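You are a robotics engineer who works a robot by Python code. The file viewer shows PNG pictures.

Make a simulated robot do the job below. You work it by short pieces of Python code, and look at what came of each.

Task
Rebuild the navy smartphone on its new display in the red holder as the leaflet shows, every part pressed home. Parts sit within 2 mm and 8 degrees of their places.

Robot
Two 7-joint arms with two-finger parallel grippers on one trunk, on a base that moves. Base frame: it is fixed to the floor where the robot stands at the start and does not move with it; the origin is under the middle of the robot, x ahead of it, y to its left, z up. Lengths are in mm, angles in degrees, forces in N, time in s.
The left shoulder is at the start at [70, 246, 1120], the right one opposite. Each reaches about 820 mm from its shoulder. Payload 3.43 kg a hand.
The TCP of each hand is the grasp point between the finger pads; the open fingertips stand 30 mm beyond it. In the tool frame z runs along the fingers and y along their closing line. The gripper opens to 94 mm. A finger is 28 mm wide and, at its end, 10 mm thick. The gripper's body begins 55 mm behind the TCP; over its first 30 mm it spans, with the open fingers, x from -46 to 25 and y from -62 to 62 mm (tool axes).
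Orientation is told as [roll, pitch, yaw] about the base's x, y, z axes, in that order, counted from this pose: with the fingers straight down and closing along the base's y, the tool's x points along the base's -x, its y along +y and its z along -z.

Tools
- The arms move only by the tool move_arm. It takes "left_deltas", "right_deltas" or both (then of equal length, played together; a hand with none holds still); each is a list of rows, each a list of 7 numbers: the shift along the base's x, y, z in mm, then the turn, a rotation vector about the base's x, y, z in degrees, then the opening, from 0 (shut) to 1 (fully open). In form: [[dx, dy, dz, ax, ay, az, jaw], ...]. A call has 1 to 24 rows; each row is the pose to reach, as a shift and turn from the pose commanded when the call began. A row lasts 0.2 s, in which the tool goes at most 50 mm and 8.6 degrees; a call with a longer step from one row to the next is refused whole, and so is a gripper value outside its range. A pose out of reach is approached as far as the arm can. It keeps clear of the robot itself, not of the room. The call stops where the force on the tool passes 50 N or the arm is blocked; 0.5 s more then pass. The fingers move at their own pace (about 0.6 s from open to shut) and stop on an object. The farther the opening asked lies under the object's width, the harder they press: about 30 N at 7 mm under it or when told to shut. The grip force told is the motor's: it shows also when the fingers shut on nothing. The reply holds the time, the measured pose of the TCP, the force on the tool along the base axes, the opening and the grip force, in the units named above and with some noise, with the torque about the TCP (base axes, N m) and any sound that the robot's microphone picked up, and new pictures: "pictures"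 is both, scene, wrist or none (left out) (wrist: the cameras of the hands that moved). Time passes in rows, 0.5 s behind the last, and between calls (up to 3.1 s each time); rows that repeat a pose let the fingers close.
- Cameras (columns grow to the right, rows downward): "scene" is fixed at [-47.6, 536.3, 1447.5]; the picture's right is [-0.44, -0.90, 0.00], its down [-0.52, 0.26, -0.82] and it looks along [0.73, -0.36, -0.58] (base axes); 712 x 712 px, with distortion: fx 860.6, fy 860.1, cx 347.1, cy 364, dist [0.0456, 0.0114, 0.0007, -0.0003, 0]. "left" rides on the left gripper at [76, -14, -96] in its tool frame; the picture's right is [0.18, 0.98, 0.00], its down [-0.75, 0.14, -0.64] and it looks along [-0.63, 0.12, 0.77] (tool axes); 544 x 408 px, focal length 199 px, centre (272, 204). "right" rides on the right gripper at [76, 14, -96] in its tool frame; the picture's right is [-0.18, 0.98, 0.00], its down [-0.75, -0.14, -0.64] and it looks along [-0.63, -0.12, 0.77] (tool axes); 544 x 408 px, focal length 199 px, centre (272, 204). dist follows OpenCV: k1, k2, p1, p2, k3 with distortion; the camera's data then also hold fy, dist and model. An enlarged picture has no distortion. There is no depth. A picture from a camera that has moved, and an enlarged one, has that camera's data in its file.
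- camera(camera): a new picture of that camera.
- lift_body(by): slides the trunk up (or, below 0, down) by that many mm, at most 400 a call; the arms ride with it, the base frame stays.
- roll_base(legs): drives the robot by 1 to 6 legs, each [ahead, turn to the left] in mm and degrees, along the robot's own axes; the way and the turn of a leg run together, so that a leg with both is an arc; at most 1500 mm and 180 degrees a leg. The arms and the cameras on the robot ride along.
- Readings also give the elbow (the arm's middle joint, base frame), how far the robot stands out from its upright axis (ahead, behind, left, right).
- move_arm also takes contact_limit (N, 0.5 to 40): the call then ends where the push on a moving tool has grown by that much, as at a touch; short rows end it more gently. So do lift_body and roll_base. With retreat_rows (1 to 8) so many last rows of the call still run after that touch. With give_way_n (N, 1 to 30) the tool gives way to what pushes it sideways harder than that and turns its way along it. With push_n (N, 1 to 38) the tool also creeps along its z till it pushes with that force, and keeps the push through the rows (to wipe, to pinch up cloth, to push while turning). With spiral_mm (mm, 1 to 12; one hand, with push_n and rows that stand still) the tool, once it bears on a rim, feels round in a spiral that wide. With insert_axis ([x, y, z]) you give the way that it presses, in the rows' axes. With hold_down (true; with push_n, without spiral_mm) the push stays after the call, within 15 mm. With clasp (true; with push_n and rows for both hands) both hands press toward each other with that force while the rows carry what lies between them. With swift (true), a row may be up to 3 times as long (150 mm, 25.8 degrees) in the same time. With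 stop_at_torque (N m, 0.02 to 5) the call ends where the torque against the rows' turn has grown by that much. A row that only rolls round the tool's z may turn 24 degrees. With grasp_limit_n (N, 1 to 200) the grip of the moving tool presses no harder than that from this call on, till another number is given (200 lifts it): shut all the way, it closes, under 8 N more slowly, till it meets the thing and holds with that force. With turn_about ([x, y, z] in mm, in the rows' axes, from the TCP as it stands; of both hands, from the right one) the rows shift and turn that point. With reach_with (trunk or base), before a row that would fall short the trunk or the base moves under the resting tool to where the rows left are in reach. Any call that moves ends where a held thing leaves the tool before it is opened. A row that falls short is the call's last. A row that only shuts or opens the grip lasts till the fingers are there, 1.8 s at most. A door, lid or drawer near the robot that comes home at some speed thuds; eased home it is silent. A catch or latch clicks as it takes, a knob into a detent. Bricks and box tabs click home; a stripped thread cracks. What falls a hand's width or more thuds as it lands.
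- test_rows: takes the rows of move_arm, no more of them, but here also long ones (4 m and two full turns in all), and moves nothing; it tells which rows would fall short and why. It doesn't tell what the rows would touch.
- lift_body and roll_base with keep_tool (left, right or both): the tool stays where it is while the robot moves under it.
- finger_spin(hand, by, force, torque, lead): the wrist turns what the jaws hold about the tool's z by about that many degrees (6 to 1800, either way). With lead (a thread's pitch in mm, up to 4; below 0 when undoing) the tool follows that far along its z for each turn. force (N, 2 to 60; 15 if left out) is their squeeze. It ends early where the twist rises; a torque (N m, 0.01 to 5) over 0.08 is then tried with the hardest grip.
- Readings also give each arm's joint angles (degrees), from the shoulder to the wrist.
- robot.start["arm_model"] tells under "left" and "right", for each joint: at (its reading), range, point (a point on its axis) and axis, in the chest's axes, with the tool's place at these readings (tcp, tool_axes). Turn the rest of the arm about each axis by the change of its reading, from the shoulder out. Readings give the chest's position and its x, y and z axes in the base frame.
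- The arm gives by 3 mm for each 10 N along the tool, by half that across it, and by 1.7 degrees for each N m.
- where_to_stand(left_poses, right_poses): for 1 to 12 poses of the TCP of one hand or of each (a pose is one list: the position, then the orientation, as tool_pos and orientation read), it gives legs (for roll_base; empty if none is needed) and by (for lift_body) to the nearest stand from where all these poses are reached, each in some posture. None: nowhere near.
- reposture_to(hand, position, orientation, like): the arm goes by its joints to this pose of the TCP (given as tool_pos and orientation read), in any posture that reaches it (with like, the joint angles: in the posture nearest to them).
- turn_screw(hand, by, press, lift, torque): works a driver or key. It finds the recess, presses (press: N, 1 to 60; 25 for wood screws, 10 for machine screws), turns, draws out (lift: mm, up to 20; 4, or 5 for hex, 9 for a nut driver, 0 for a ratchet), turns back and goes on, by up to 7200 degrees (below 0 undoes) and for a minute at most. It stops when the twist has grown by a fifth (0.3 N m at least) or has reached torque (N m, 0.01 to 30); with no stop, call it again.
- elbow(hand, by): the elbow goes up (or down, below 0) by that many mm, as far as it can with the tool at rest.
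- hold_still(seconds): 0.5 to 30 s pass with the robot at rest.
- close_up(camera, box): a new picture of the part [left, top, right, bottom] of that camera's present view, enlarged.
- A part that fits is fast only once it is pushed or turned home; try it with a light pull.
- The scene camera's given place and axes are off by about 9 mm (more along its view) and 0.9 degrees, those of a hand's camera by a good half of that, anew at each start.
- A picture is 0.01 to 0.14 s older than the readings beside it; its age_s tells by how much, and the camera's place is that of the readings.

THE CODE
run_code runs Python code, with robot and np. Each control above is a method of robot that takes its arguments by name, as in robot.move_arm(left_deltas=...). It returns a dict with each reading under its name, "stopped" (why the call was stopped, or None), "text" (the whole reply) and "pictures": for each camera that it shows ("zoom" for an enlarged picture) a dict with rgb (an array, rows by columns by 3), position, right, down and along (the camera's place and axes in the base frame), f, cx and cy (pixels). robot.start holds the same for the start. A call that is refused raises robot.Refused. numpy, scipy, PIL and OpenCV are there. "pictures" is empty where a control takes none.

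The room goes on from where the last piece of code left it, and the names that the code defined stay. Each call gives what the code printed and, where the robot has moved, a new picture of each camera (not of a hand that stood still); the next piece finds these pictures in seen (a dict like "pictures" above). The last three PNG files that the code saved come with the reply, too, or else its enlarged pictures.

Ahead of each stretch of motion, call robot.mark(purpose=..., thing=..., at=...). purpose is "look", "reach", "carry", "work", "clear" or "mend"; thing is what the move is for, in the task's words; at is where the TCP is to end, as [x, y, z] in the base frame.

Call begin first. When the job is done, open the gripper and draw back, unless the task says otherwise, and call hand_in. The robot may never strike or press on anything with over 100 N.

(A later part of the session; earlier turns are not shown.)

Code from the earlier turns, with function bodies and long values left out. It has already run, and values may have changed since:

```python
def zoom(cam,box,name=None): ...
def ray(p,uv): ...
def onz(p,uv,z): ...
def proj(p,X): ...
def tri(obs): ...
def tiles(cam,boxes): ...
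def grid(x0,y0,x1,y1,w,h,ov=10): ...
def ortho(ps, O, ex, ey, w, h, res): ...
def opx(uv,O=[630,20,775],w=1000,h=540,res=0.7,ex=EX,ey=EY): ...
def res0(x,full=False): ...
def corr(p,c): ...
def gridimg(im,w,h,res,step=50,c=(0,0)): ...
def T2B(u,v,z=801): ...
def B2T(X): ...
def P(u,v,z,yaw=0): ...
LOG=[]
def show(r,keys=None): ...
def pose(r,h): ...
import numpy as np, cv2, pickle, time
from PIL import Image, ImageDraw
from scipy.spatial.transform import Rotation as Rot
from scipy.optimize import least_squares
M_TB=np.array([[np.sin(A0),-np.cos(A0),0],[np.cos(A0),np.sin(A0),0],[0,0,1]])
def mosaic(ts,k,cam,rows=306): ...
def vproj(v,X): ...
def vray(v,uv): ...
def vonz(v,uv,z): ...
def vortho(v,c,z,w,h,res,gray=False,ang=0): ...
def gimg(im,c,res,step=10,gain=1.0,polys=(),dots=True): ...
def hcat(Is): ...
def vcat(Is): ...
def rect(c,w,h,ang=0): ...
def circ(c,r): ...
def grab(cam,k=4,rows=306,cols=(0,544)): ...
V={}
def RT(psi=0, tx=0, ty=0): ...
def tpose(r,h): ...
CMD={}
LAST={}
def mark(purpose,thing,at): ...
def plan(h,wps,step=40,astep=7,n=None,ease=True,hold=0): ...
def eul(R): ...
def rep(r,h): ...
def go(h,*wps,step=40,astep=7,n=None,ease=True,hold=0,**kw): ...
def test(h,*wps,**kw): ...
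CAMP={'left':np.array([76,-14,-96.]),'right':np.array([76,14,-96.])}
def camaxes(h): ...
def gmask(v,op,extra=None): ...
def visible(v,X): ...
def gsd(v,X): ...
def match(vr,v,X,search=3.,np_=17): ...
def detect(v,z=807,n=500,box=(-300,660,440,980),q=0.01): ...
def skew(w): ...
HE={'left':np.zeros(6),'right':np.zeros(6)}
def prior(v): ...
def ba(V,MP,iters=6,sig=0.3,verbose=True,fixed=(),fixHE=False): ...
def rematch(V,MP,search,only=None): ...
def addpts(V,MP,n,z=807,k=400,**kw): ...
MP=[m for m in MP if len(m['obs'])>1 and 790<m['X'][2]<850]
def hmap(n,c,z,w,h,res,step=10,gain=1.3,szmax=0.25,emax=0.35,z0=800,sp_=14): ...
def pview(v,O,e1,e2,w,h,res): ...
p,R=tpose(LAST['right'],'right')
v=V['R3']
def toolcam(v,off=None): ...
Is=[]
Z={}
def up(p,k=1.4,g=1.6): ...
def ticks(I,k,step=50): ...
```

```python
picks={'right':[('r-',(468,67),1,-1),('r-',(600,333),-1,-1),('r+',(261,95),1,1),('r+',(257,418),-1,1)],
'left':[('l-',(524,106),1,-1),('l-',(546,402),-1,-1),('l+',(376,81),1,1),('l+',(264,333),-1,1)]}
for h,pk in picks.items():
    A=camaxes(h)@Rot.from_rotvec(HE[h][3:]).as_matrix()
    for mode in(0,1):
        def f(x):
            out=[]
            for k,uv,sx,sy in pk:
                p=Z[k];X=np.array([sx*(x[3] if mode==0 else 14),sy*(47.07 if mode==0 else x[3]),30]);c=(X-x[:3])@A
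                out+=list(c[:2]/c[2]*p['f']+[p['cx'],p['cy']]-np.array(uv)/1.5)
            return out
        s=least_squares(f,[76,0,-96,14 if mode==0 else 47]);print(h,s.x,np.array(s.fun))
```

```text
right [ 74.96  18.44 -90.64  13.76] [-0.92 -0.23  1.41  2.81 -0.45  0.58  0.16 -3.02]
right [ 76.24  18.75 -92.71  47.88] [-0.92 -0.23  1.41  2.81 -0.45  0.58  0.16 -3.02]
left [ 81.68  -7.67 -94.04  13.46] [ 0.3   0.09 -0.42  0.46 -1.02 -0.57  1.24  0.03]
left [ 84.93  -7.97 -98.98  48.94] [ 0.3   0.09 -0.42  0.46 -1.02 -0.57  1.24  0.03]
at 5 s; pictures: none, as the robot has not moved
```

```python
CT={'right':np.array([75.6,18.6,-91.7]),'left':np.array([82.5,-7.7,-95.3])}
def CR(h): return camaxes(h)@Rot.from_rotvec(HE[h][3:]).as_matrix()
def vtool(v):
    h=v['cam'];R=v['R']@CR(h).T;return v['o']-R@CT[h],R
def tri2(obs):
    A=np.zeros((3,3));b=np.zeros(3);Ms=[]
    for n,Y in obs:
        o=V[n]['o'];d=np.array(Y,float)-o;d/=np.linalg.norm(d);M=np.eye(3)-np.outer(d,d);A+=M;b+=M@o;Ms.append((M,o))
    X=np.linalg.solve(A,b);return X,np.array([np.linalg.norm(M@(X-o)) for M,o in Ms])
def ov(n,c,z,w,h,res=0.1,step=5,gain=1.4,polys=(),dots=False,ang=0):
    return gimg(vortho(V[n],c,z,w,h,res,ang=ang),c,res,step,gain,polys,dots)
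def zfit(c,w,h,ns,zs,res=0.15,ref=None):
    # plane sweep: height at which the views agree best
    out=[]
    for z in zs:
        G=[cv2.GaussianBlur(vortho(V[n],c,z,w,h,res,True).astype(np.float32),(0,0),0.3/res) for n in ns]
        G=[np.r_[cv2.Sobel(g,cv2.CV_32F,1,0).ravel(),cv2.Sobel(g,cv2.CV_32F,0,1).ravel()] for g in G];G=[g/np.linalg.norm(g) for g in G]
        out.append(np.mean([G[i]@G[j] for i in range(len(G)) for j in range(i)]))
    k=int(np.argmax(out));return round(float(zs[k]),2),round(float(out[k]),2)
print(vtool(V['R3'])[0],eul(vtool(V['R3'])[1]))
zs=np.arange(806,826,.1)
print('pad',zfit((371,641),6,6,['R0','R1','R2','R3'],zs),zfit((370,492),6,6,['R0','R1','R3'],zs))
print('disp',zfit((225,617),20,8,['R1','R2','R3'],zs),zfit((256,741),8,8,['R1','R2','R3'],zs))
P=[(rect((341.9,566.5),79,165),(0,255,0))]
vcat([hcat([ov(n,c,810.7,44,40,0.1,polys=P) for n,c in(('R3',(310,642)),('R3',(375,642)),('R2',(375,642)))]),hcat([ov(n,c,810.7,44,40,0.1,polys=P) for n,c in(('R1',(310,492)),('R3',(375,492)),('R1',(375,492)))])]).save('a.png')
```

```text
[308.2  586.53 939.09] [ 0.03 -0.08  0.2 ]
pad (820.6, 0.26) (812.0, 0.44)
disp (811.8, 0.99) (811.9, 0.98)
at 5 s; pictures: a.png
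```

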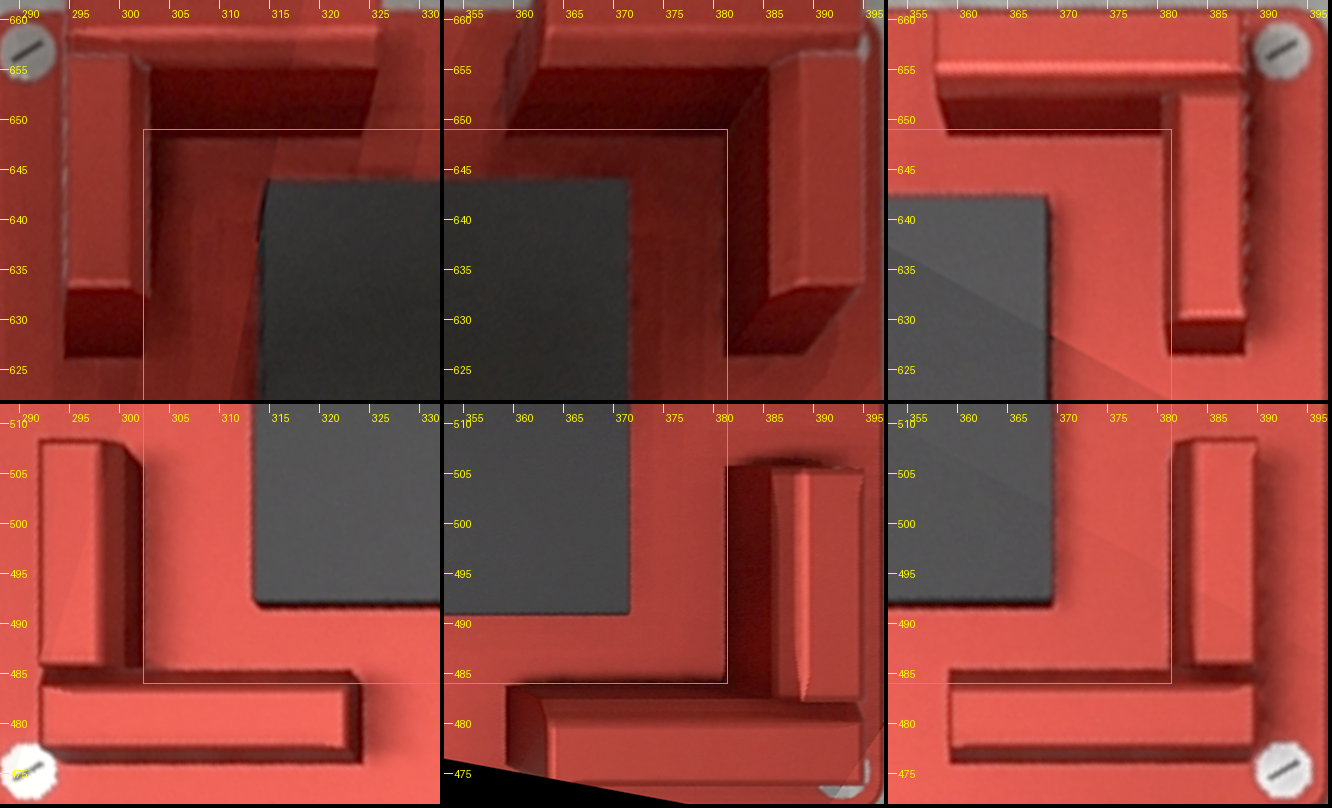

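```python
OFF={'right':np.zeros(3),'left':np.zeros(3)};OFR={'right':np.eye(3),'left':np.eye(3)}
def setoff(n):
    v=V[n];h=v['cam'];p,R=vtool(v);OFF[h]=p-CMD[h]['p'];OFR[h]=R@CMD[h]['R'].T
    return p,R
setoff('R3')
def gom(h,*wps,**kw):
    W=[]
    for w in wps:
        w=list(w)+[None]*(3-len(w))
        W.append((None if w[0] is None else np.array(w[0],float)-OFF[h],None if w[1] is None else OFR[h].T@w[1],w[2]))
    return go(h,*W,**kw)
def testm(h,*wps,**kw):
    W=[]
    for w in wps:
        w=list(w)+[None]*(3-len(w))
        W.append((None if w[0] is None else np.array(w[0],float)-OFF[h],None if w[1] is None else OFR[h].T@w[1],w[2]))
    return test(h,*W,**kw)
CNT={'right':3,'left':2};TICK=[0]
def pnp(v,MPs,name):
    good=[m for m in MPs if name in m['obs'] and m.get('sz',9)<0.5 and m.get('e',9)<0.5]
    if len(good)<8: print('few points',len(good));return len(good),9
    X=np.array([m['X'] for m in good]);uv=np.array([m['obs'][name] for m in good]);o0,R0=prior(v)
    def f(x):
        t=dict(v,o=o0+x[:3],R=R0@Rot.from_rotvec(x[3:]/100).as_matrix())
        return np.r_[(vproj(t,X)-uv).ravel(),x[:3]*0.3,x[3:]*1.5]
    s=least_squares(f,np.zeros(6),loss='cauchy',f_scale=0.6)
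    v['o']=o0+s.x[:3];v['R']=R0@Rot.from_rotvec(s.x[3:]/100).as_matrix()
    return len(good),np.median(np.linalg.norm(s.fun[:-6].reshape(-1,2),axis=1))
def look(h,k=4,add=0,z=812,extra=None,doba=False,cols=(0,544)):
    CNT[h]+=1;n=h[0].upper()+str(CNT[h]);v=grab(h,k,cols=cols);TICK[0]+=1;v['t']=TICK[0]
    gmask(v,LOG[-1][h+'_opening'],extra);v['o'],v['R']=prior(v);V[n]=v
    act=[m for m in MP if m.get('t1',1e9)>=v['t'] and m.get('sz',9)<0.5 and m.get('e',9)<0.5]
    rematch(V,act,3.0,only=[n]);pnp(v,act,n);rematch(V,act,0.8,only=[n]);q=pnp(v,act,n)
    if add:
        new=addpts(V,MP,n,z,add)
        for m in new: m['t0']=T0[0]
        recent=[a for a in V if V[a]['t']>=T0[0]][-8:]
        rematch(V,new,5,only=recent);ba(V,MP,4,verbose=False,fixed=FIX,fixHE=bool(FIX))
        ok=[m for m in new if len(m['obs'])>1 and 795<m['X'][2]<860];bad={id(m) for m in new}-{id(m) for m in ok};MP[:]=[m for m in MP if id(m) not in bad]
        rematch(V,ok,1.0,only=recent);ba(V,MP,4,verbose=doba,fixed=FIX,fixHE=bool(FIX))
    p,R=setoff(n);print(n,'pts %d res %.2f'%q,'TCP',p,'ori',eul(R),'OFF',OFF[h],'vs prior',v['o']-prior(v)[0])
    return n
T0=[0];FIX=[]
def drop(u0,u1,v0,v1,zmin=0):
    for m in MP:
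        X=m['X']
        if u0<X[0]<u1 and v0<X[1]<v1 and X[2]>zmin and 't1' not in m: m['t1']=TICK[0]
gom('right',([240,655,900],RT(0),90),([221.7,673.5,868],RT(0),88))
n=look('right',add=300,doba=True)
ov(n,(200,670),811.8,190,190,0.16,10,polys=[(rect((221.7,673.5),77.4,163.4),(0,255,0))]).save('a.png')
```

```text
r t=6.9 pos [217.57 674.48 866.4 ] cmd [218.5  676.97 863.91] ori [0.  0.  0.1] F [ 0.48 -0.15  0.8 ] open 88.0 grip 0.1 stop None
    ["right joints allow a turn about the tool's z of: [10.0, -260.0]"]
pts 1275 obs 4335 med 0.06451365611843941
  R2 515 0.05 [-0.26  0.41 -0.28 -0.08  0.04 -0.04]
  L2 405 0.04 [0.69 0.26 0.36 0.08 0.04 0.  ]
  R3 525 0.07 [ 0.25  0.08 -0.01  0.02  0.02  0.06]
  R4 343 0.06 [ 0.41 -0.69 -0.08 -0.   -0.08 -0.03]
  left [ 4.41 -2.95 -4.61] [-0.52  0.72  0.23] +- [1.42 1.73 1.56] [0.11 0.12 0.13]
  right [ 0.45 -1.11  1.2 ] [ 0.   -0.09  0.23] +- [1.41 1.53 1.68] [0.11 0.11 0.12]
R4 pts 175 res 0.18 TCP [220.96 673.23 868.92] ori [-0.09  0.15  0.07] OFF [ 2.47 -3.74  5.01] vs prior [ 0.41 -0.69 -0.08]
at 7 s; pictures: scene, right, a.png
```

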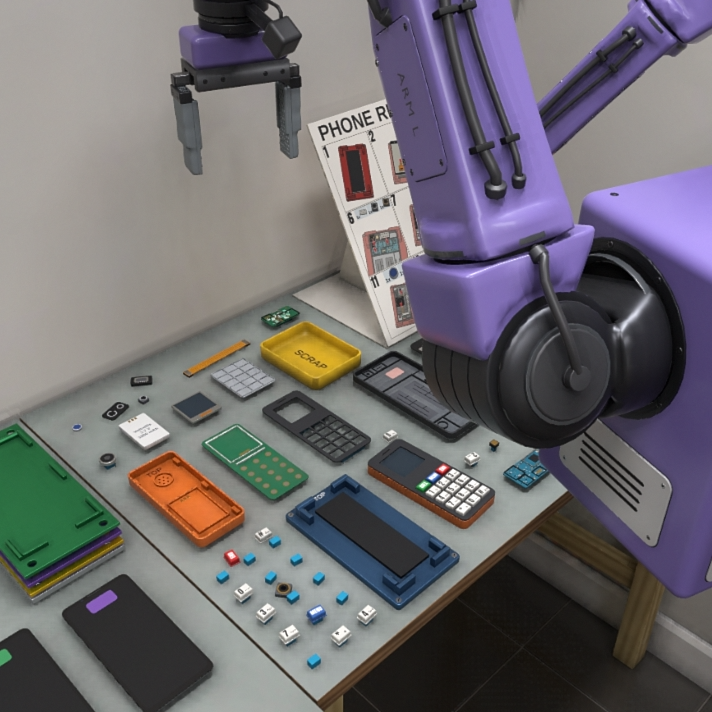

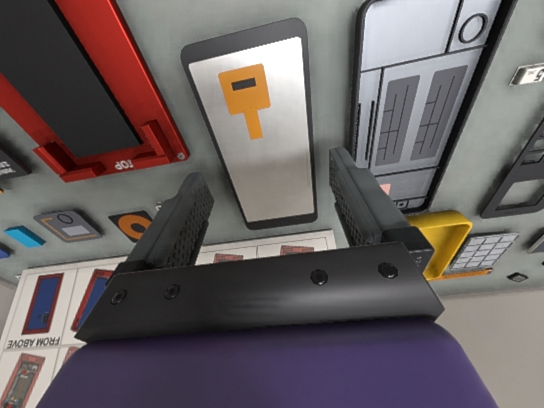

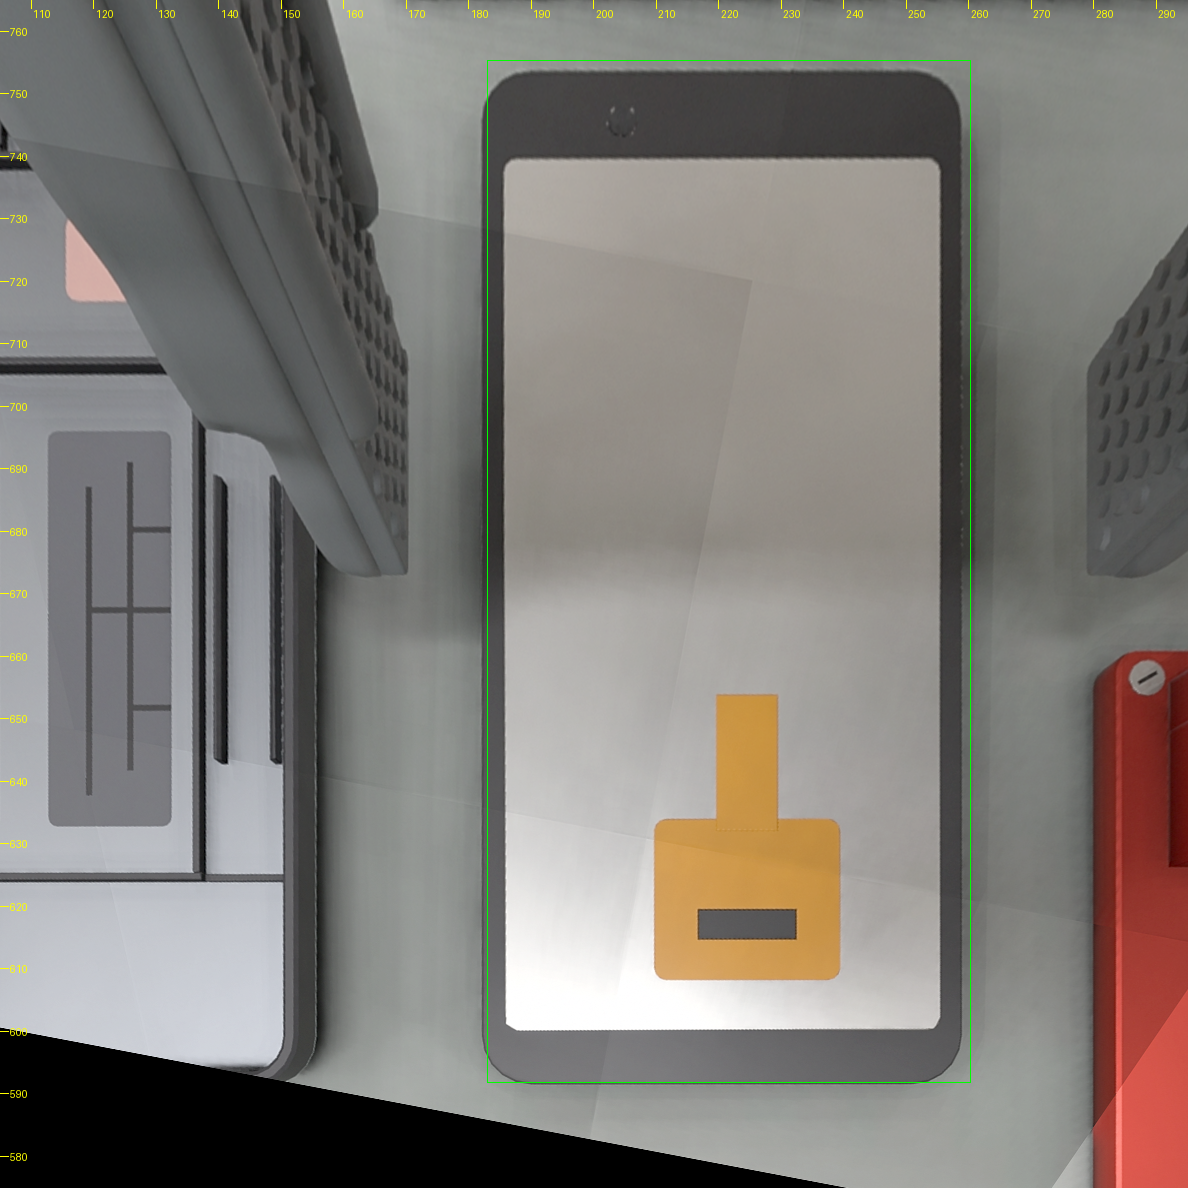

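```python
FIX=list(V)
from scipy.ndimage import gaussian_filter1d
def edge(n,p0,p1,z,search=1.0,pol=0,res=0.05,sm=0.15):
    # offset (to the right of p0->p1) of the strongest edge; pol=+1: brighter to the right
    p0=np.array(p0,float)[:2];p1=np.array(p1,float)[:2];d=p1-p0;L=np.linalg.norm(d);ang=np.degrees(np.arctan2(d[1],d[0]))
    im=vortho(V[n] if isinstance(n,str) else n,(p0+p1)/2,z,L,2*search+1,res,ang=ang).astype(np.float32).mean(1)
    g=gaussian_filter1d(im,sm/res,axis=0,order=1)/res
    s=np.linalg.norm(g,axis=1) if pol==0 else pol*g.sum(1)
    m=int(0.5/res);k=m+int(np.argmax(s[m:-m]));dd=(s[k-1]-s[k+1])/(2*(s[k-1]-2*s[k]+s[k+1])+1e-9)
    return (k+np.clip(dd,-1,1)+.5-len(s)/2)*res,s[k]
def eu(n,u,v0,v1,z,search=1.,pol=0): return u+edge(n,(u,v0),(u,v1),z,search,pol)[0]
def ev(n,v,u0,u1,z,search=1.,pol=0): return v+edge(n,(u1,v),(u0,v),z,search,pol)[0]
for n in('R1','R2','R3','R4'):
    z=811.3
    print(n,V[n]['o'],np.array([eu(n,182.2,602,615,z,1.5),eu(n,182.2,730,742,z,1.5),eu(n,259,602,615,z,1.5),eu(n,259,730,742,z,1.5),ev(n,591.6,200,245,z,1.5),ev(n,754,225,248,z,1.5)]))
def cfit(n,c,r,z,search=0.8,pol=0,res=0.05):
    v=V[n] if isinstance(n,str) else n;c=np.array(c,float)[:2];S=2*(r+search+1)
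    for it in range(2):
        im=cv2.GaussianBlur(vortho(v,c,z,S,S,res).astype(np.float32),(0,0),0.12/res);W=im.shape[0]
        th=np.linspace(0,2*np.pi,72,endpoint=False);rr=np.arange(r-search,r+search,res)
        pr=cv2.remap(im,(W/2-.5+np.outer(np.cos(th),rr)/res).astype(np.float32),(W/2-.5-np.outer(np.sin(th),rr)/res).astype(np.float32),cv2.INTER_LINEAR)
        g=np.gradient(pr,axis=1);s=np.linalg.norm(g,axis=2) if pol==0 else pol*g.sum(2);q=rr[s.argmax(1)]
        f=least_squares(lambda x:x[0]*np.cos(th)+x[1]*np.sin(th)+x[2]-q,[0,0,r],loss='cauchy',f_scale=0.07)
        c=c+f.x[:2];r=f.x[2];search=min(search,0.5)
    return np.r_[c,r,np.median(abs(f.fun))]
for n,c in(('R3',(290,656.5)),('R4',(290,656.5)),('R2',(290,656.5)),('R2',(391.7,656.5)),('R1',(391.7,656.5)),('R1',(290,474.6)),('R1',(391.7,474.6))): print(n,cfit(n,c,2.9,810.8,1.2))
hmap('R4',(200,670),811,260,190,0.2).save('a.png')
```

```text
R1 [ 361.41  432.21 1145.72] [182.29 182.11 259.28 259.07 591.18 754.29]
R2 [ 392.61  529.82 1144.59] [182.32 182.15 259.39 260.03 591.14 754.4 ]
R3 [ 288.91  510.95 1030.26] [182.26 182.59 259.21 259.39 591.34 754.26]
R4 [202.69 597.75 960.79] [181.96 181.96 259.06 258.97 591.5  754.27]
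R3 [289.46 656.84   2.83   0.02]
R4 [289.12 656.99   2.81   0.02]
R2 [289.7  657.01   2.84   0.09]
R2 [391.3  657.05   2.8    0.04]
R1 [391.3  656.98   2.83   0.05]
R1 [289.72 475.39   2.75   0.06]
R1 [391.32 475.44   2.74   0.04]
at 7 s; pictures: a.png
```

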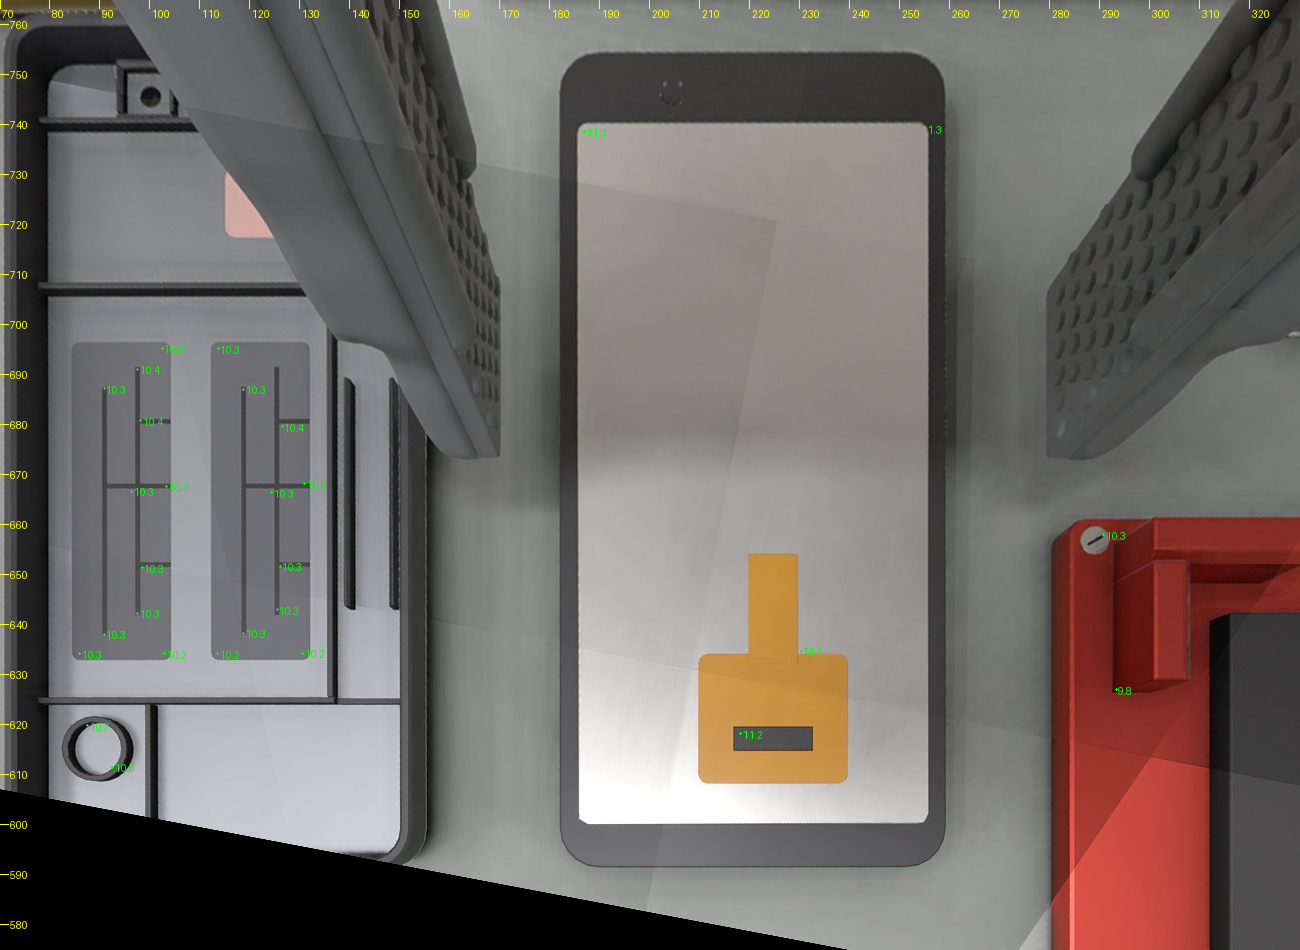

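```python
HC=np.array([340.5,566.27]);ZT=803.1
gom('right',([220.5,672.9,836.3],RT(0),84),step=20)
n=look('right')
gom('right',(None,None,68),n=1,hold=1,grasp_limit_n=15)
drop(178,263,588,758)
n=look('right')
ov(n,(220,670),811.3,130,180,0.16,10,polys=[(rect((220.5,672.9),77,162.8),(0,255,0))]).save('a.png')
z=811.3;print(np.array([eu(n,182,602,615,z,1.5),eu(n,182,640,655,z,1.5),eu(n,259,602,615,z,1.5),eu(n,259,640,655,z,1.5),ev(n,591.6,200,245,z,1.5),ev(n,754,215,235,z,1.5)]))
```

```text
r t=8.0 pos [218.02 674.23 833.8 ] cmd [218.03 676.64 831.29] ori [-0.1  0.   0.1] F [-0.44 -0.38 -0.2 ] open 84.0 grip 0.0 stop None
    ["right joints allow a turn about the tool's z of: [10.0, -260.0]"]
R5 pts 194 res 0.14 TCP [221.09 673.54 836.54] ori [-0.18  0.13  0.06] OFF [ 3.05 -3.1   5.25] vs prior [0.8  0.4  0.94]
r t=9.0 pos [217.76 674.73 833.4 ] cmd [218.03 676.64 831.29] ori [-0.1  0.   0.1] F [ 0.7  -0.75 -0.4 ] open 76.7 grip 14.3 stop None
    ["right joints allow a turn about the tool's z of: [10.0, -260.0]"]
R6 pts 185 res 0.15 TCP [220.87 674.13 836.19] ori [-0.17  0.14  0.06] OFF [ 2.84 -2.51  4.9 ] vs prior [0.76 0.51 0.89]
[182.09 182.08 259.22 259.2  591.58 754.37]
at 9 s; pictures: scene, right, a.png
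```

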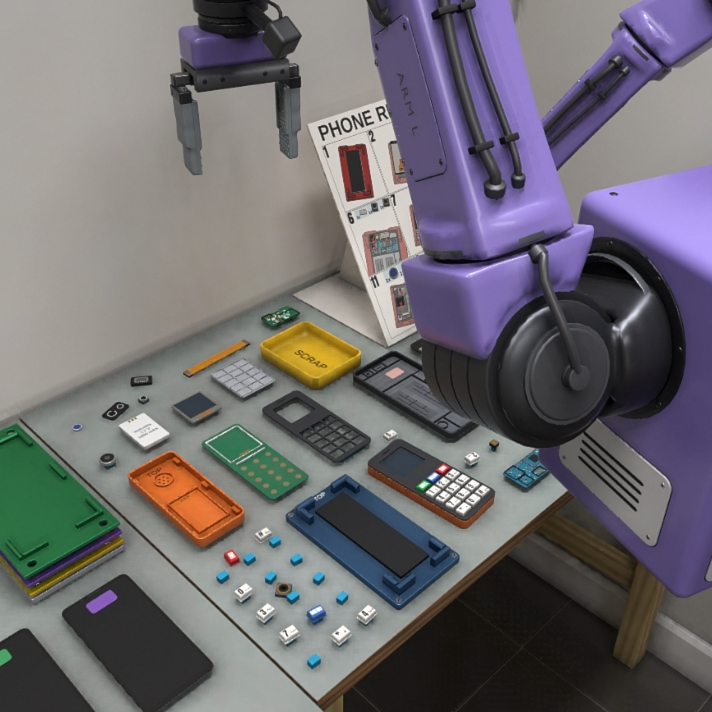

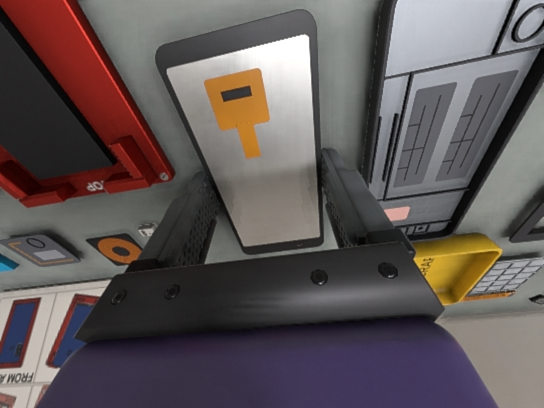

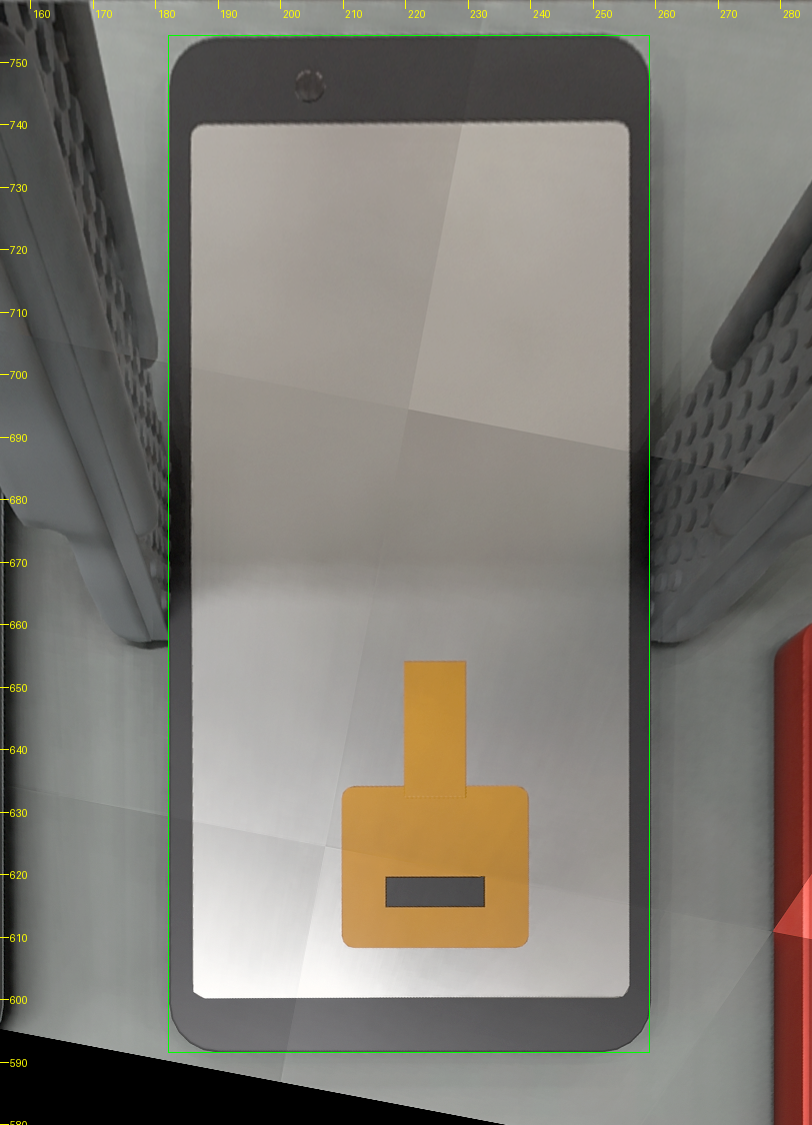

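```python
HELD={}
def Rz(a): return Rot.from_euler('z',a,degrees=True).as_matrix()
def hold(h,n,c,yaw=0,R=None):
    p,Rt=vtool(V[n]);HELD[h]=(Rt.T@(np.array(c,float)-p),Rt.T@(Rz(yaw) if R is None else R));print('in hand',HELD[h][0])
def tgt(h,c,yaw=0,jaw=None,R=None):
    d,Rp=HELD[h];Rt=(Rz(yaw) if R is None else R)@Rp.T;return (np.array(c,float)-Rt@d,Rt,jaw)
def where(h,n):
    p,Rt=vtool(V[n]);d,Rp=HELD[h];return p+Rt@d,Rot.from_matrix(Rt@Rp).as_euler('xyz',degrees=True)
hold('right','R6',[220.65,673.0,811.3],0.03)
mark('carry','display',tgt('right',[*HC,818.5])[0])
gom('right',tgt('right',[220.65,673,832]),tgt('right',[325,580,840]),tgt('right',[*HC,828]),step=30,hold=1)
n=look('right');c,e=where('right',n);print(c,e)
z=c[2];print(np.array([eu(n,302,515,530,z,1),eu(n,302,600,615,z,1),eu(n,379,515,530,z,1),eu(n,379,600,615,z,1),ev(n,484.9,330,355,z,1.5),ev(n,647.7,330,355,z,1.5)]))
ov(n,HC,z,130,190,0.18,10,polys=[(rect(c,77,162.8,e[2]),(0,255,0))]).save('a.png')
```

```text
in hand [ 1.05  0.16 24.89]
r t=11.1 pos [336.81 568.65 849.9 ] cmd [337.88 569.91 847.99] ori [-0.1  0.1  0.1] F [-0.    0.32 -0.5 ] open 76.7 grip 14.5 stop None
    ["right joints allow a turn about the tool's z of: [100.0, -250.0]"]
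R7 pts 137 res 0.15 TCP [340.93 566.86 852.31] ori [-0.11  0.23  0.08] OFF [ 3.04 -3.05  4.33] vs prior [-1.82 -1.99  0.96]
[340.67 565.76 827.43] [0.06 0.09 0.05]
[302.13 301.83 379.17 379.13 484.37 647.2 ]
at 11 s; pictures: scene, right, a.png
```

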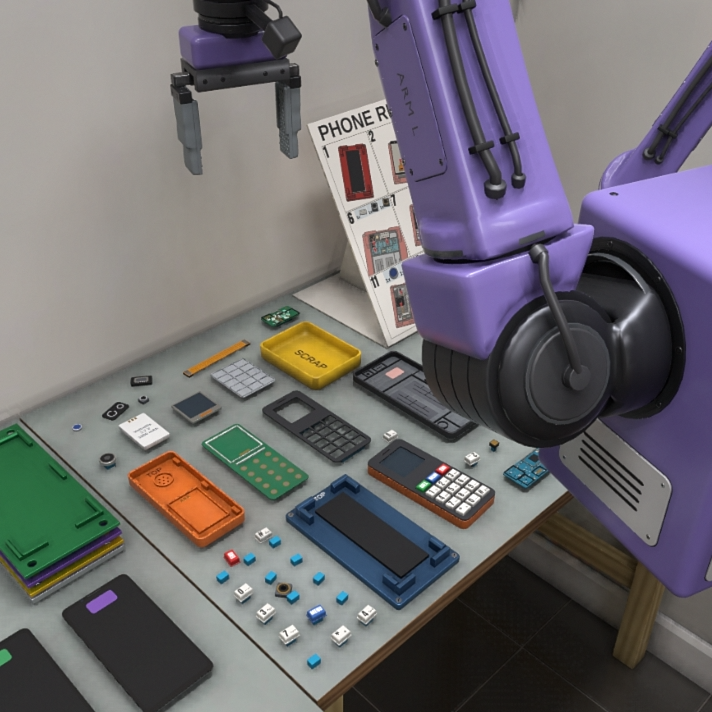

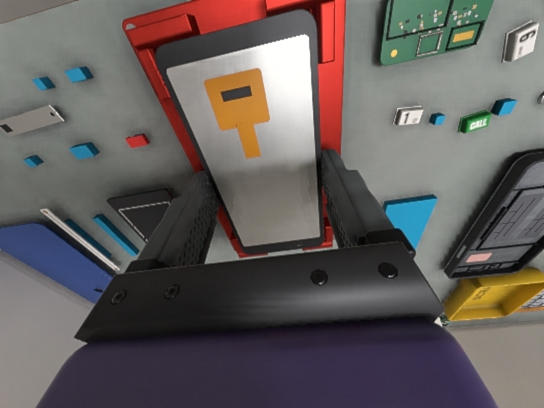

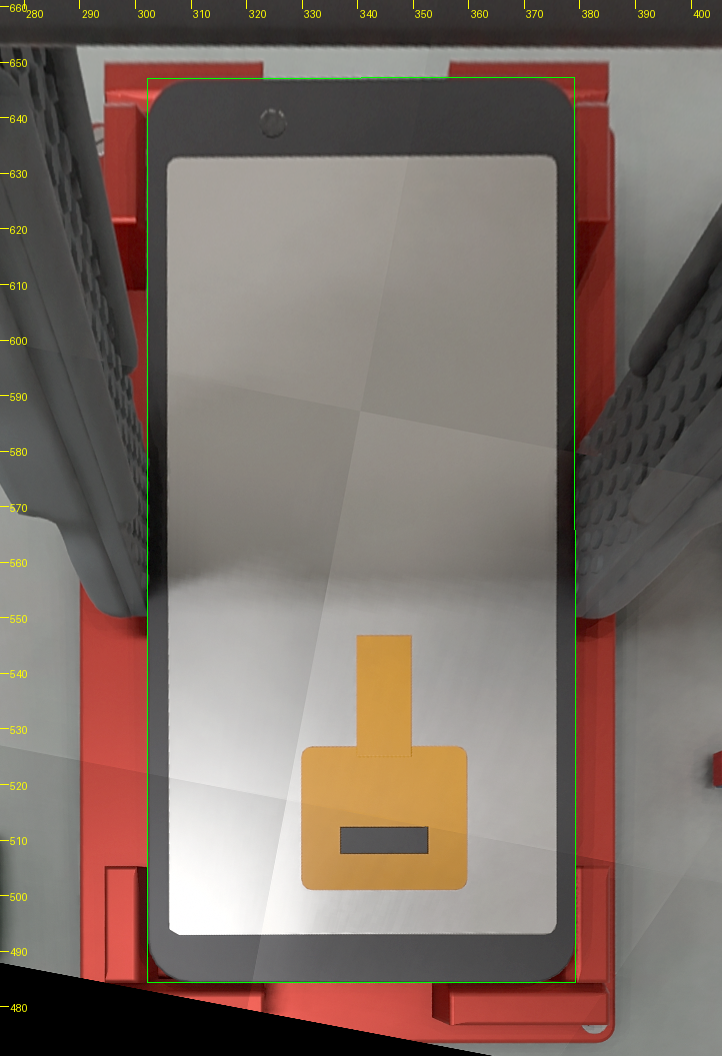

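```python
r=gom('right',tgt('right',[*HC,817.0]),n=6,ease=False,hold=1,contact_limit=5)
print(r['text'])
n=look('right');c,e=where('right',n);print(c,e)
ov(n,HC,c[2],130,190,0.18,10,polys=[(rect(c,77,162.8,e[2]),(0,255,0))]).save('a.png')
```

```text
r t=12.6 pos [336.94 568.4  839.5 ] cmd [337.68 570.45 837.56] ori [-0.1  0.1  0.1] F [0.63 0.   3.3 ] open 76.7 grip 14.3 stop None
    ["right joints allow a turn about the tool's z of: [100.0, -250.0]"]
time_s: 12.6
left_tool_pos: [786.1, 270.1, 1120.1]
left_orientation: [0.1, 0.0, 0.0]
left_contact_force: [-0.4, -0.4, -0.2]
left_ft_torque: [-0.02, 0.0, -0.02]
left_opening: 94.1
left_grip_force: 0.2
left_joint angles: [159.7, 6.1, 2.3, 86.7, 18.6, -87.0, 27.4]
left_elbow: [457.4, 274.6, 1380.4]
right_tool_pos: [644.7, -144.8, 839.5]
right_orientation: [0.1, 0.1, 18.1]
right_contact_force: [0.2, -0.6, 3.3]
right_ft_torque: [0.09, 0.07, 0.02]
right_opening: 76.7
right_grip_force: 14.3
right_joint angles: [142.4, -0.2, 18.1, 125.1, -24.1, -24.8, 31.5]
right_elbow: [530.6, -234.6, 1332.2]
right joints allow a turn about the tool's z of: [100.0, -250.0]
trunk travel left (down, up): [-700.0, 140.0]
robot x, y, heading: [260.1, 0.0, 0.1]
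stands out: [583.0, 272.0, 330.0, 309.0]
chest position: [260.7, 0.6, 1120.2]
chest axes: [[1.0, 0.0021, 0.0], [-0.0021, 1.0, -0.0001], [0.0, 0.0001, 1.0]]
R8 pts 99 res 0.16 TCP [340.55 567.15 843.09] ori [-0.15  0.18  0.05] OFF [ 2.87 -3.29  5.53] vs prior [-0.47  0.52  0.17]
[340.32 566.04 818.2 ] [0.02 0.04 0.01]
at 13 s; pictures: scene, right, a.png
```

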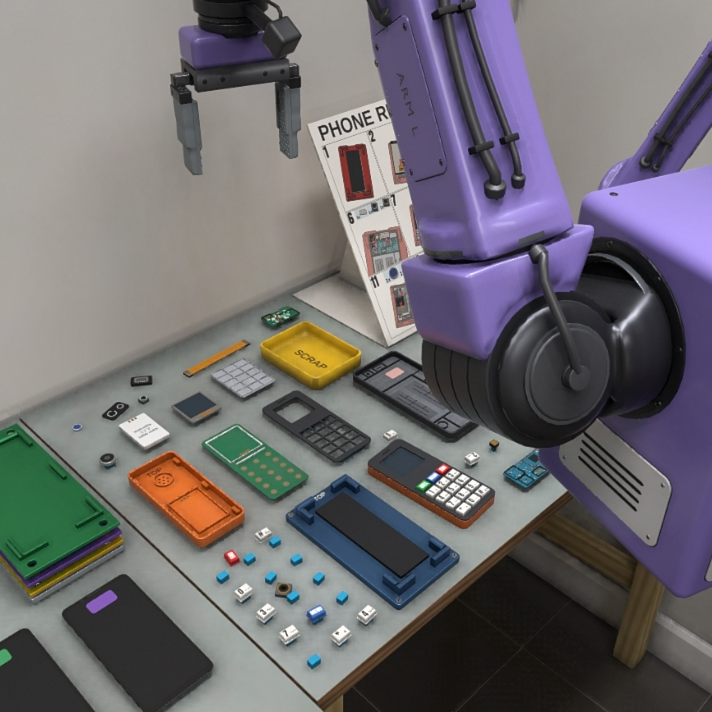

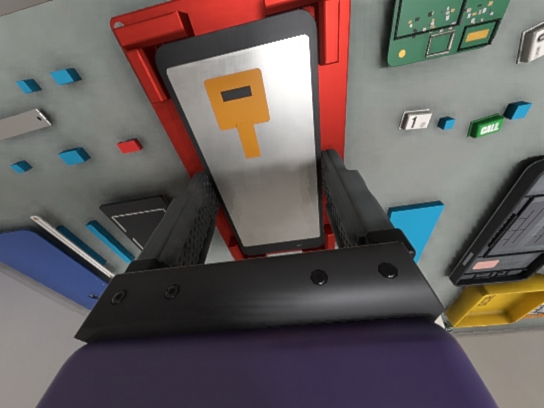

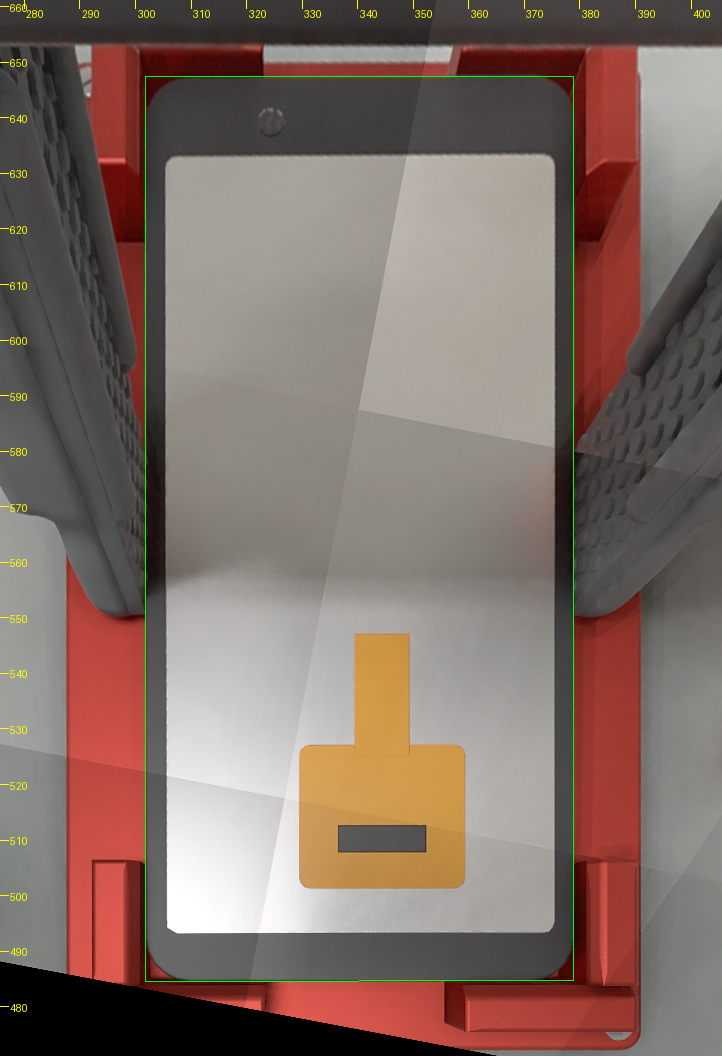

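```python
def rel(h,*ds,jaw=None,**kw):
    return go(h,*[(CMD[h]['p']+np.array(d,float),None,jaw) for d in ds],**kw)
def rep(r,h):
    p,R=tpose(r,h)
    print(f"{h[0]} t={r['time_s']} pos",p,'cmd',CMD[h]['p'],'F',M_TB@r[h+'_contact_force'],'T',M_TB@r[h+'_ft_torque'],'open',r[h+'_opening'],'grip',r[h+'_grip_force'],'stop',r['stopped'])
    known=('time_s','left_','right_','trunk t','robot x','stands','chest','right joints allow','left joints allow')
    ex=[l for l in r['text'].split('\n') if not l.startswith(known)]
    if ex: print('   ',ex)
mark('work','display',tgt('right',[*HC,818.2])[0])
r=rel('right',[0,0,-3],n=3,ease=False,hold=2)
n=look('right');print(where('right',n))
```

```text
r t=13.7 pos [336.97 568.5  839.4 ] cmd [336.97 568.5  839.4 ] F [ 0.99 -1.16  8.3 ] T [-0.09  0.12 -0.01] open 76.7 grip 14.3 stop None
R9 pts 100 res 0.14 TCP [340.52 567.23 842.93] ori [-0.14  0.33  0.05] OFF [ 3.55 -1.26  3.53] vs prior [0.14 0.78 0.25]
(array([340.21, 566.12, 818.04]), array([0.03, 0.19, 0.02]))
at 14 s; pictures: scene, 254_zoom.png, 255_zoom.png, 256_zoom.png
```

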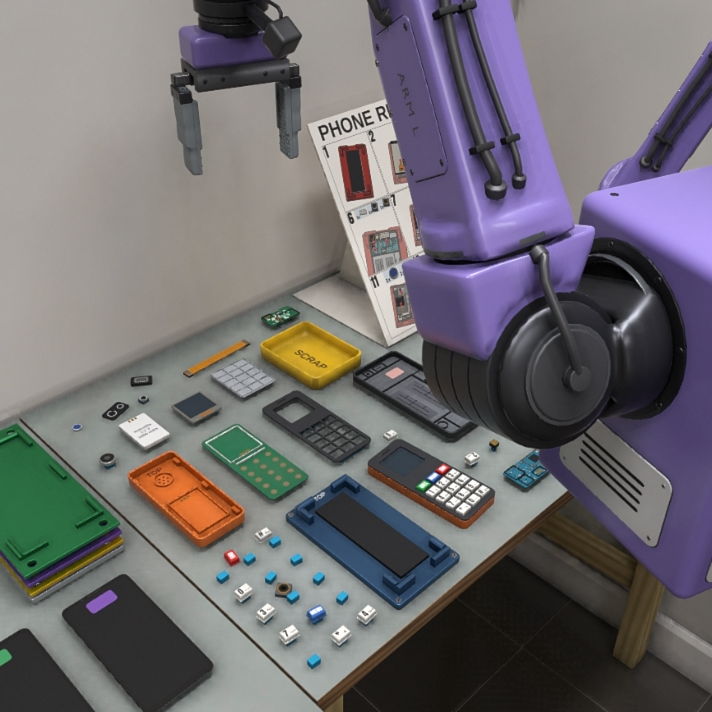

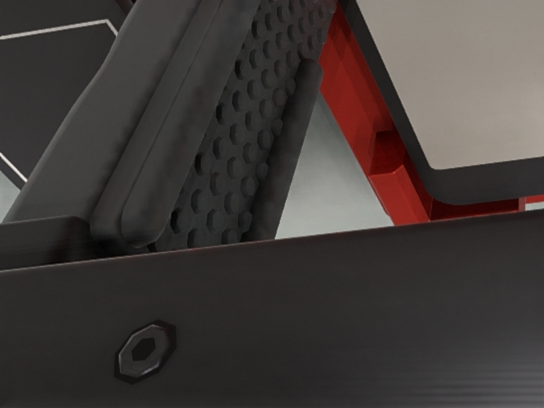

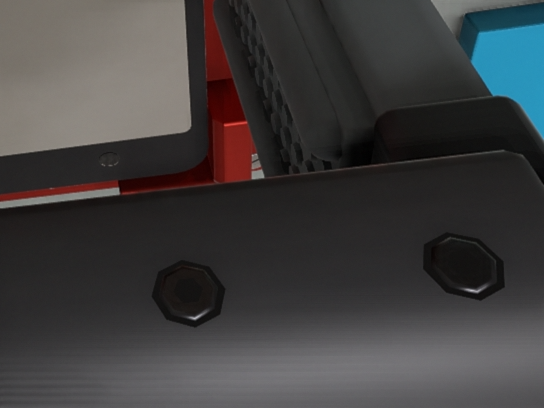

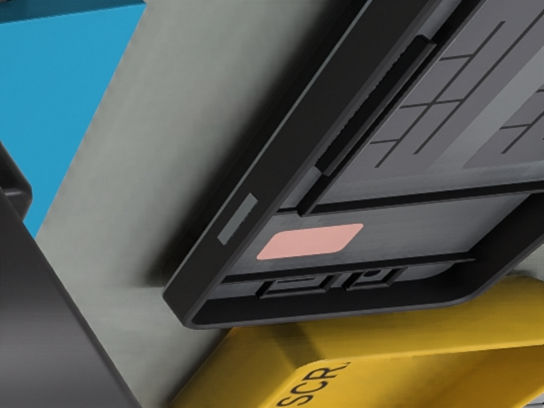

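```python
CMD['right']['p']=np.array([337.68,570.45,834.56])
RO={'right':np.array([-0.6,-2.0,2.1]),'left':np.zeros(3)}   # reading minus command in free air
def go(h,*wps,step=40,astep=7,n=None,ease=True,hold=0,**kw):
    rows,end=plan(h,wps,step,astep,n,ease,hold)
    r=robot.move_arm(**{h+'_deltas':rows},**kw);LOG.append(r);LAST[h]=r
    p,R=tpose(r,h)
    if r['stopped'] or 'push_n' in kw: end['p']=p-RO[h]
    CMD[h]=end;rep(r,h);return r
r=rel('right',[0,0,-3.5],n=3,ease=False,hold=2)
n=look('right');print(where('right',n))
ov(n,HC,818.2,130,190,0.3,10,polys=[(rect(HC,77,162.8,0),(0,255,0))]).save('a.png')
```

```text
r t=14.8 pos [336.99 569.22 837.7 ] cmd [337.68 570.45 831.06] F [ 1.97 -1.69 16.1 ] T [-0.03 -0.07  0.12] open 77.1 grip 14.9 stop None
R10 pts 99 res 0.15 TCP [340.17 567.4  841.09] ori [ 0.13 -0.15 -0.19] OFF [ 2.49 -3.05 10.03] vs prior [-0.15  0.31 -0.29]
(array([340.07, 566.41, 816.2 ]), array([ 0.3 , -0.29, -0.22]))
at 15 s; pictures: scene, a.png
```

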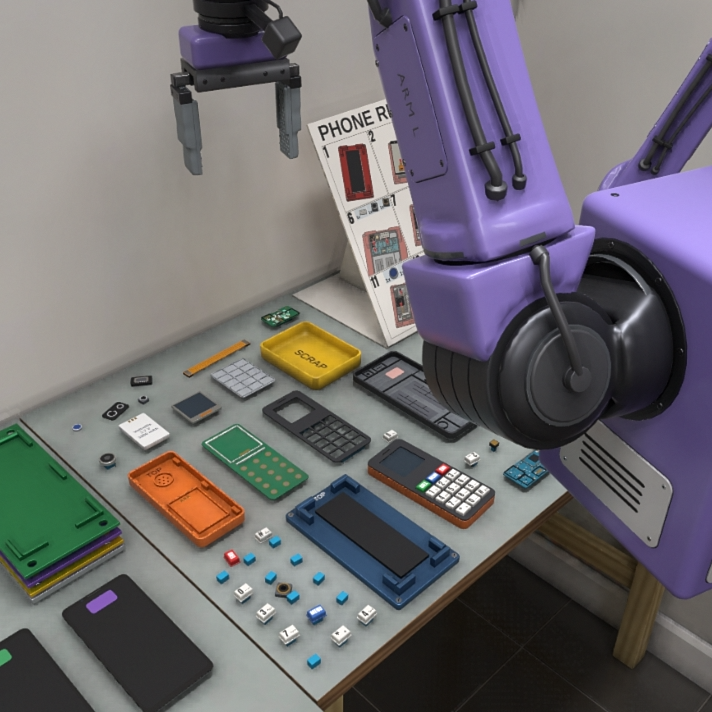

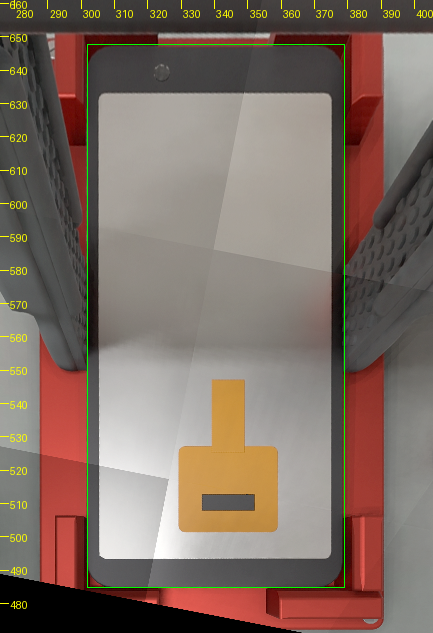

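```python
for n,zz in(('R8',[818.2]),('R9',[818.2]),('R10',[818.2,817.2,816.2])):
  for z in zz:
    a=np.array([eu(n,305.5,500,515,z,1.5,1),eu(n,375.5,500,515,z,1.5,-1),eu(n,305.5,610,625,z,1.5,1),eu(n,375.5,610,625,z,1.5,-1),ev(n,493.5,320,360,z,1.5,1),ev(n,633.5,330,360,z,2.5,-1)])
    print(n,z,a,a[1]-a[0],a[3]-a[2],a[5]-a[4])
n='R6';z=811.3;a=np.array([eu(n,185.7,607,622,z,1.5,1),eu(n,255.7,607,622,z,1.5,-1),eu(n,185.7,717,732,z,1.5,1),eu(n,255.7,717,732,z,1.5,-1),ev(n,600.3,200,240,z,1.5,1),ev(n,740.3,210,240,z,1.5,-1)]);print(a,a[1]-a[0],a[3]-a[2],a[5]-a[4])
print(LAST['right']['text'])
hcat([Image.fromarray(V[n]['img'][0:1050,600:1400]) for n in('R9','R10')]).save('a.png')
```

```text
R8 818.2 [305.56 375.34 305.3  375.4  493.41 633.36] 69.77991 70.10812 139.95047
R9 818.2 [305.49 375.14 305.21 375.19 493.49 633.24] 69.65341 69.98386 139.74777
R10 818.2 [305.32 374.93 305.12 375.04 493.6  633.26] 69.608826 69.92255 139.65625
R10 817.2 [305.18 375.4  304.98 375.51 493.62 634.5 ] 70.21768 70.53458 140.87714
R10 816.2 [305.05 375.87 304.84 375.98 493.64 635.73] 70.8262 71.14615 142.0986
[185.91 255.72 185.62 255.73 600.39 740.31] 69.80742 70.11044 139.92432
time_s: 14.8
left_tool_pos: [784.6, 269.9, 1122.9]
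left_orientation: [0.1, -0.1, 0.0]
left_contact_force: [-0.8, 0.2, -0.8]
left_mean force: [-0.28, 0.24, 0.21]
left_ft_torque: [-0.01, -0.01, 0.02]
left_opening: 94.1
left_grip_force: 0.0
left_joint angles: [159.6, 6.1, 2.3, 86.7, 18.6, -87.0, 27.4]
left_elbow: [457.4, 274.6, 1380.4]
right_tool_pos: [645.5, -144.6, 837.7]
right_orientation: [-0.1, -0.2, 17.7]
right_contact_force: [-1.0, -2.4, 16.1]
right_mean force: [-0.38, -1.56, 15.84]
right_ft_torque: [-0.08, 0.01, 0.12]
right_opening: 77.1
right_grip_force: 14.9
right_joint angles: [142.0, -1.0, 17.9, 124.9, -24.1, -24.1, 31.8]
right_elbow: [530.3, -230.5, 1332.3]
right joints allow a turn about the tool's z of: [100.0, -250.0]
trunk travel left (down, up): [-700.0, 140.0]
robot x, y, heading: [260.1, 0.0, 0.1]
stands out: [581.0, 272.0, 330.0, 309.0]
chest position: [259.6, -0.1, 1120.9]
chest axes: [[1.0, 0.0021, 0.0012], [-0.0021, 1.0, -0.0003], [-0.0012, 0.0003, 1.0]]
at 15 s; pictures: a.png
```

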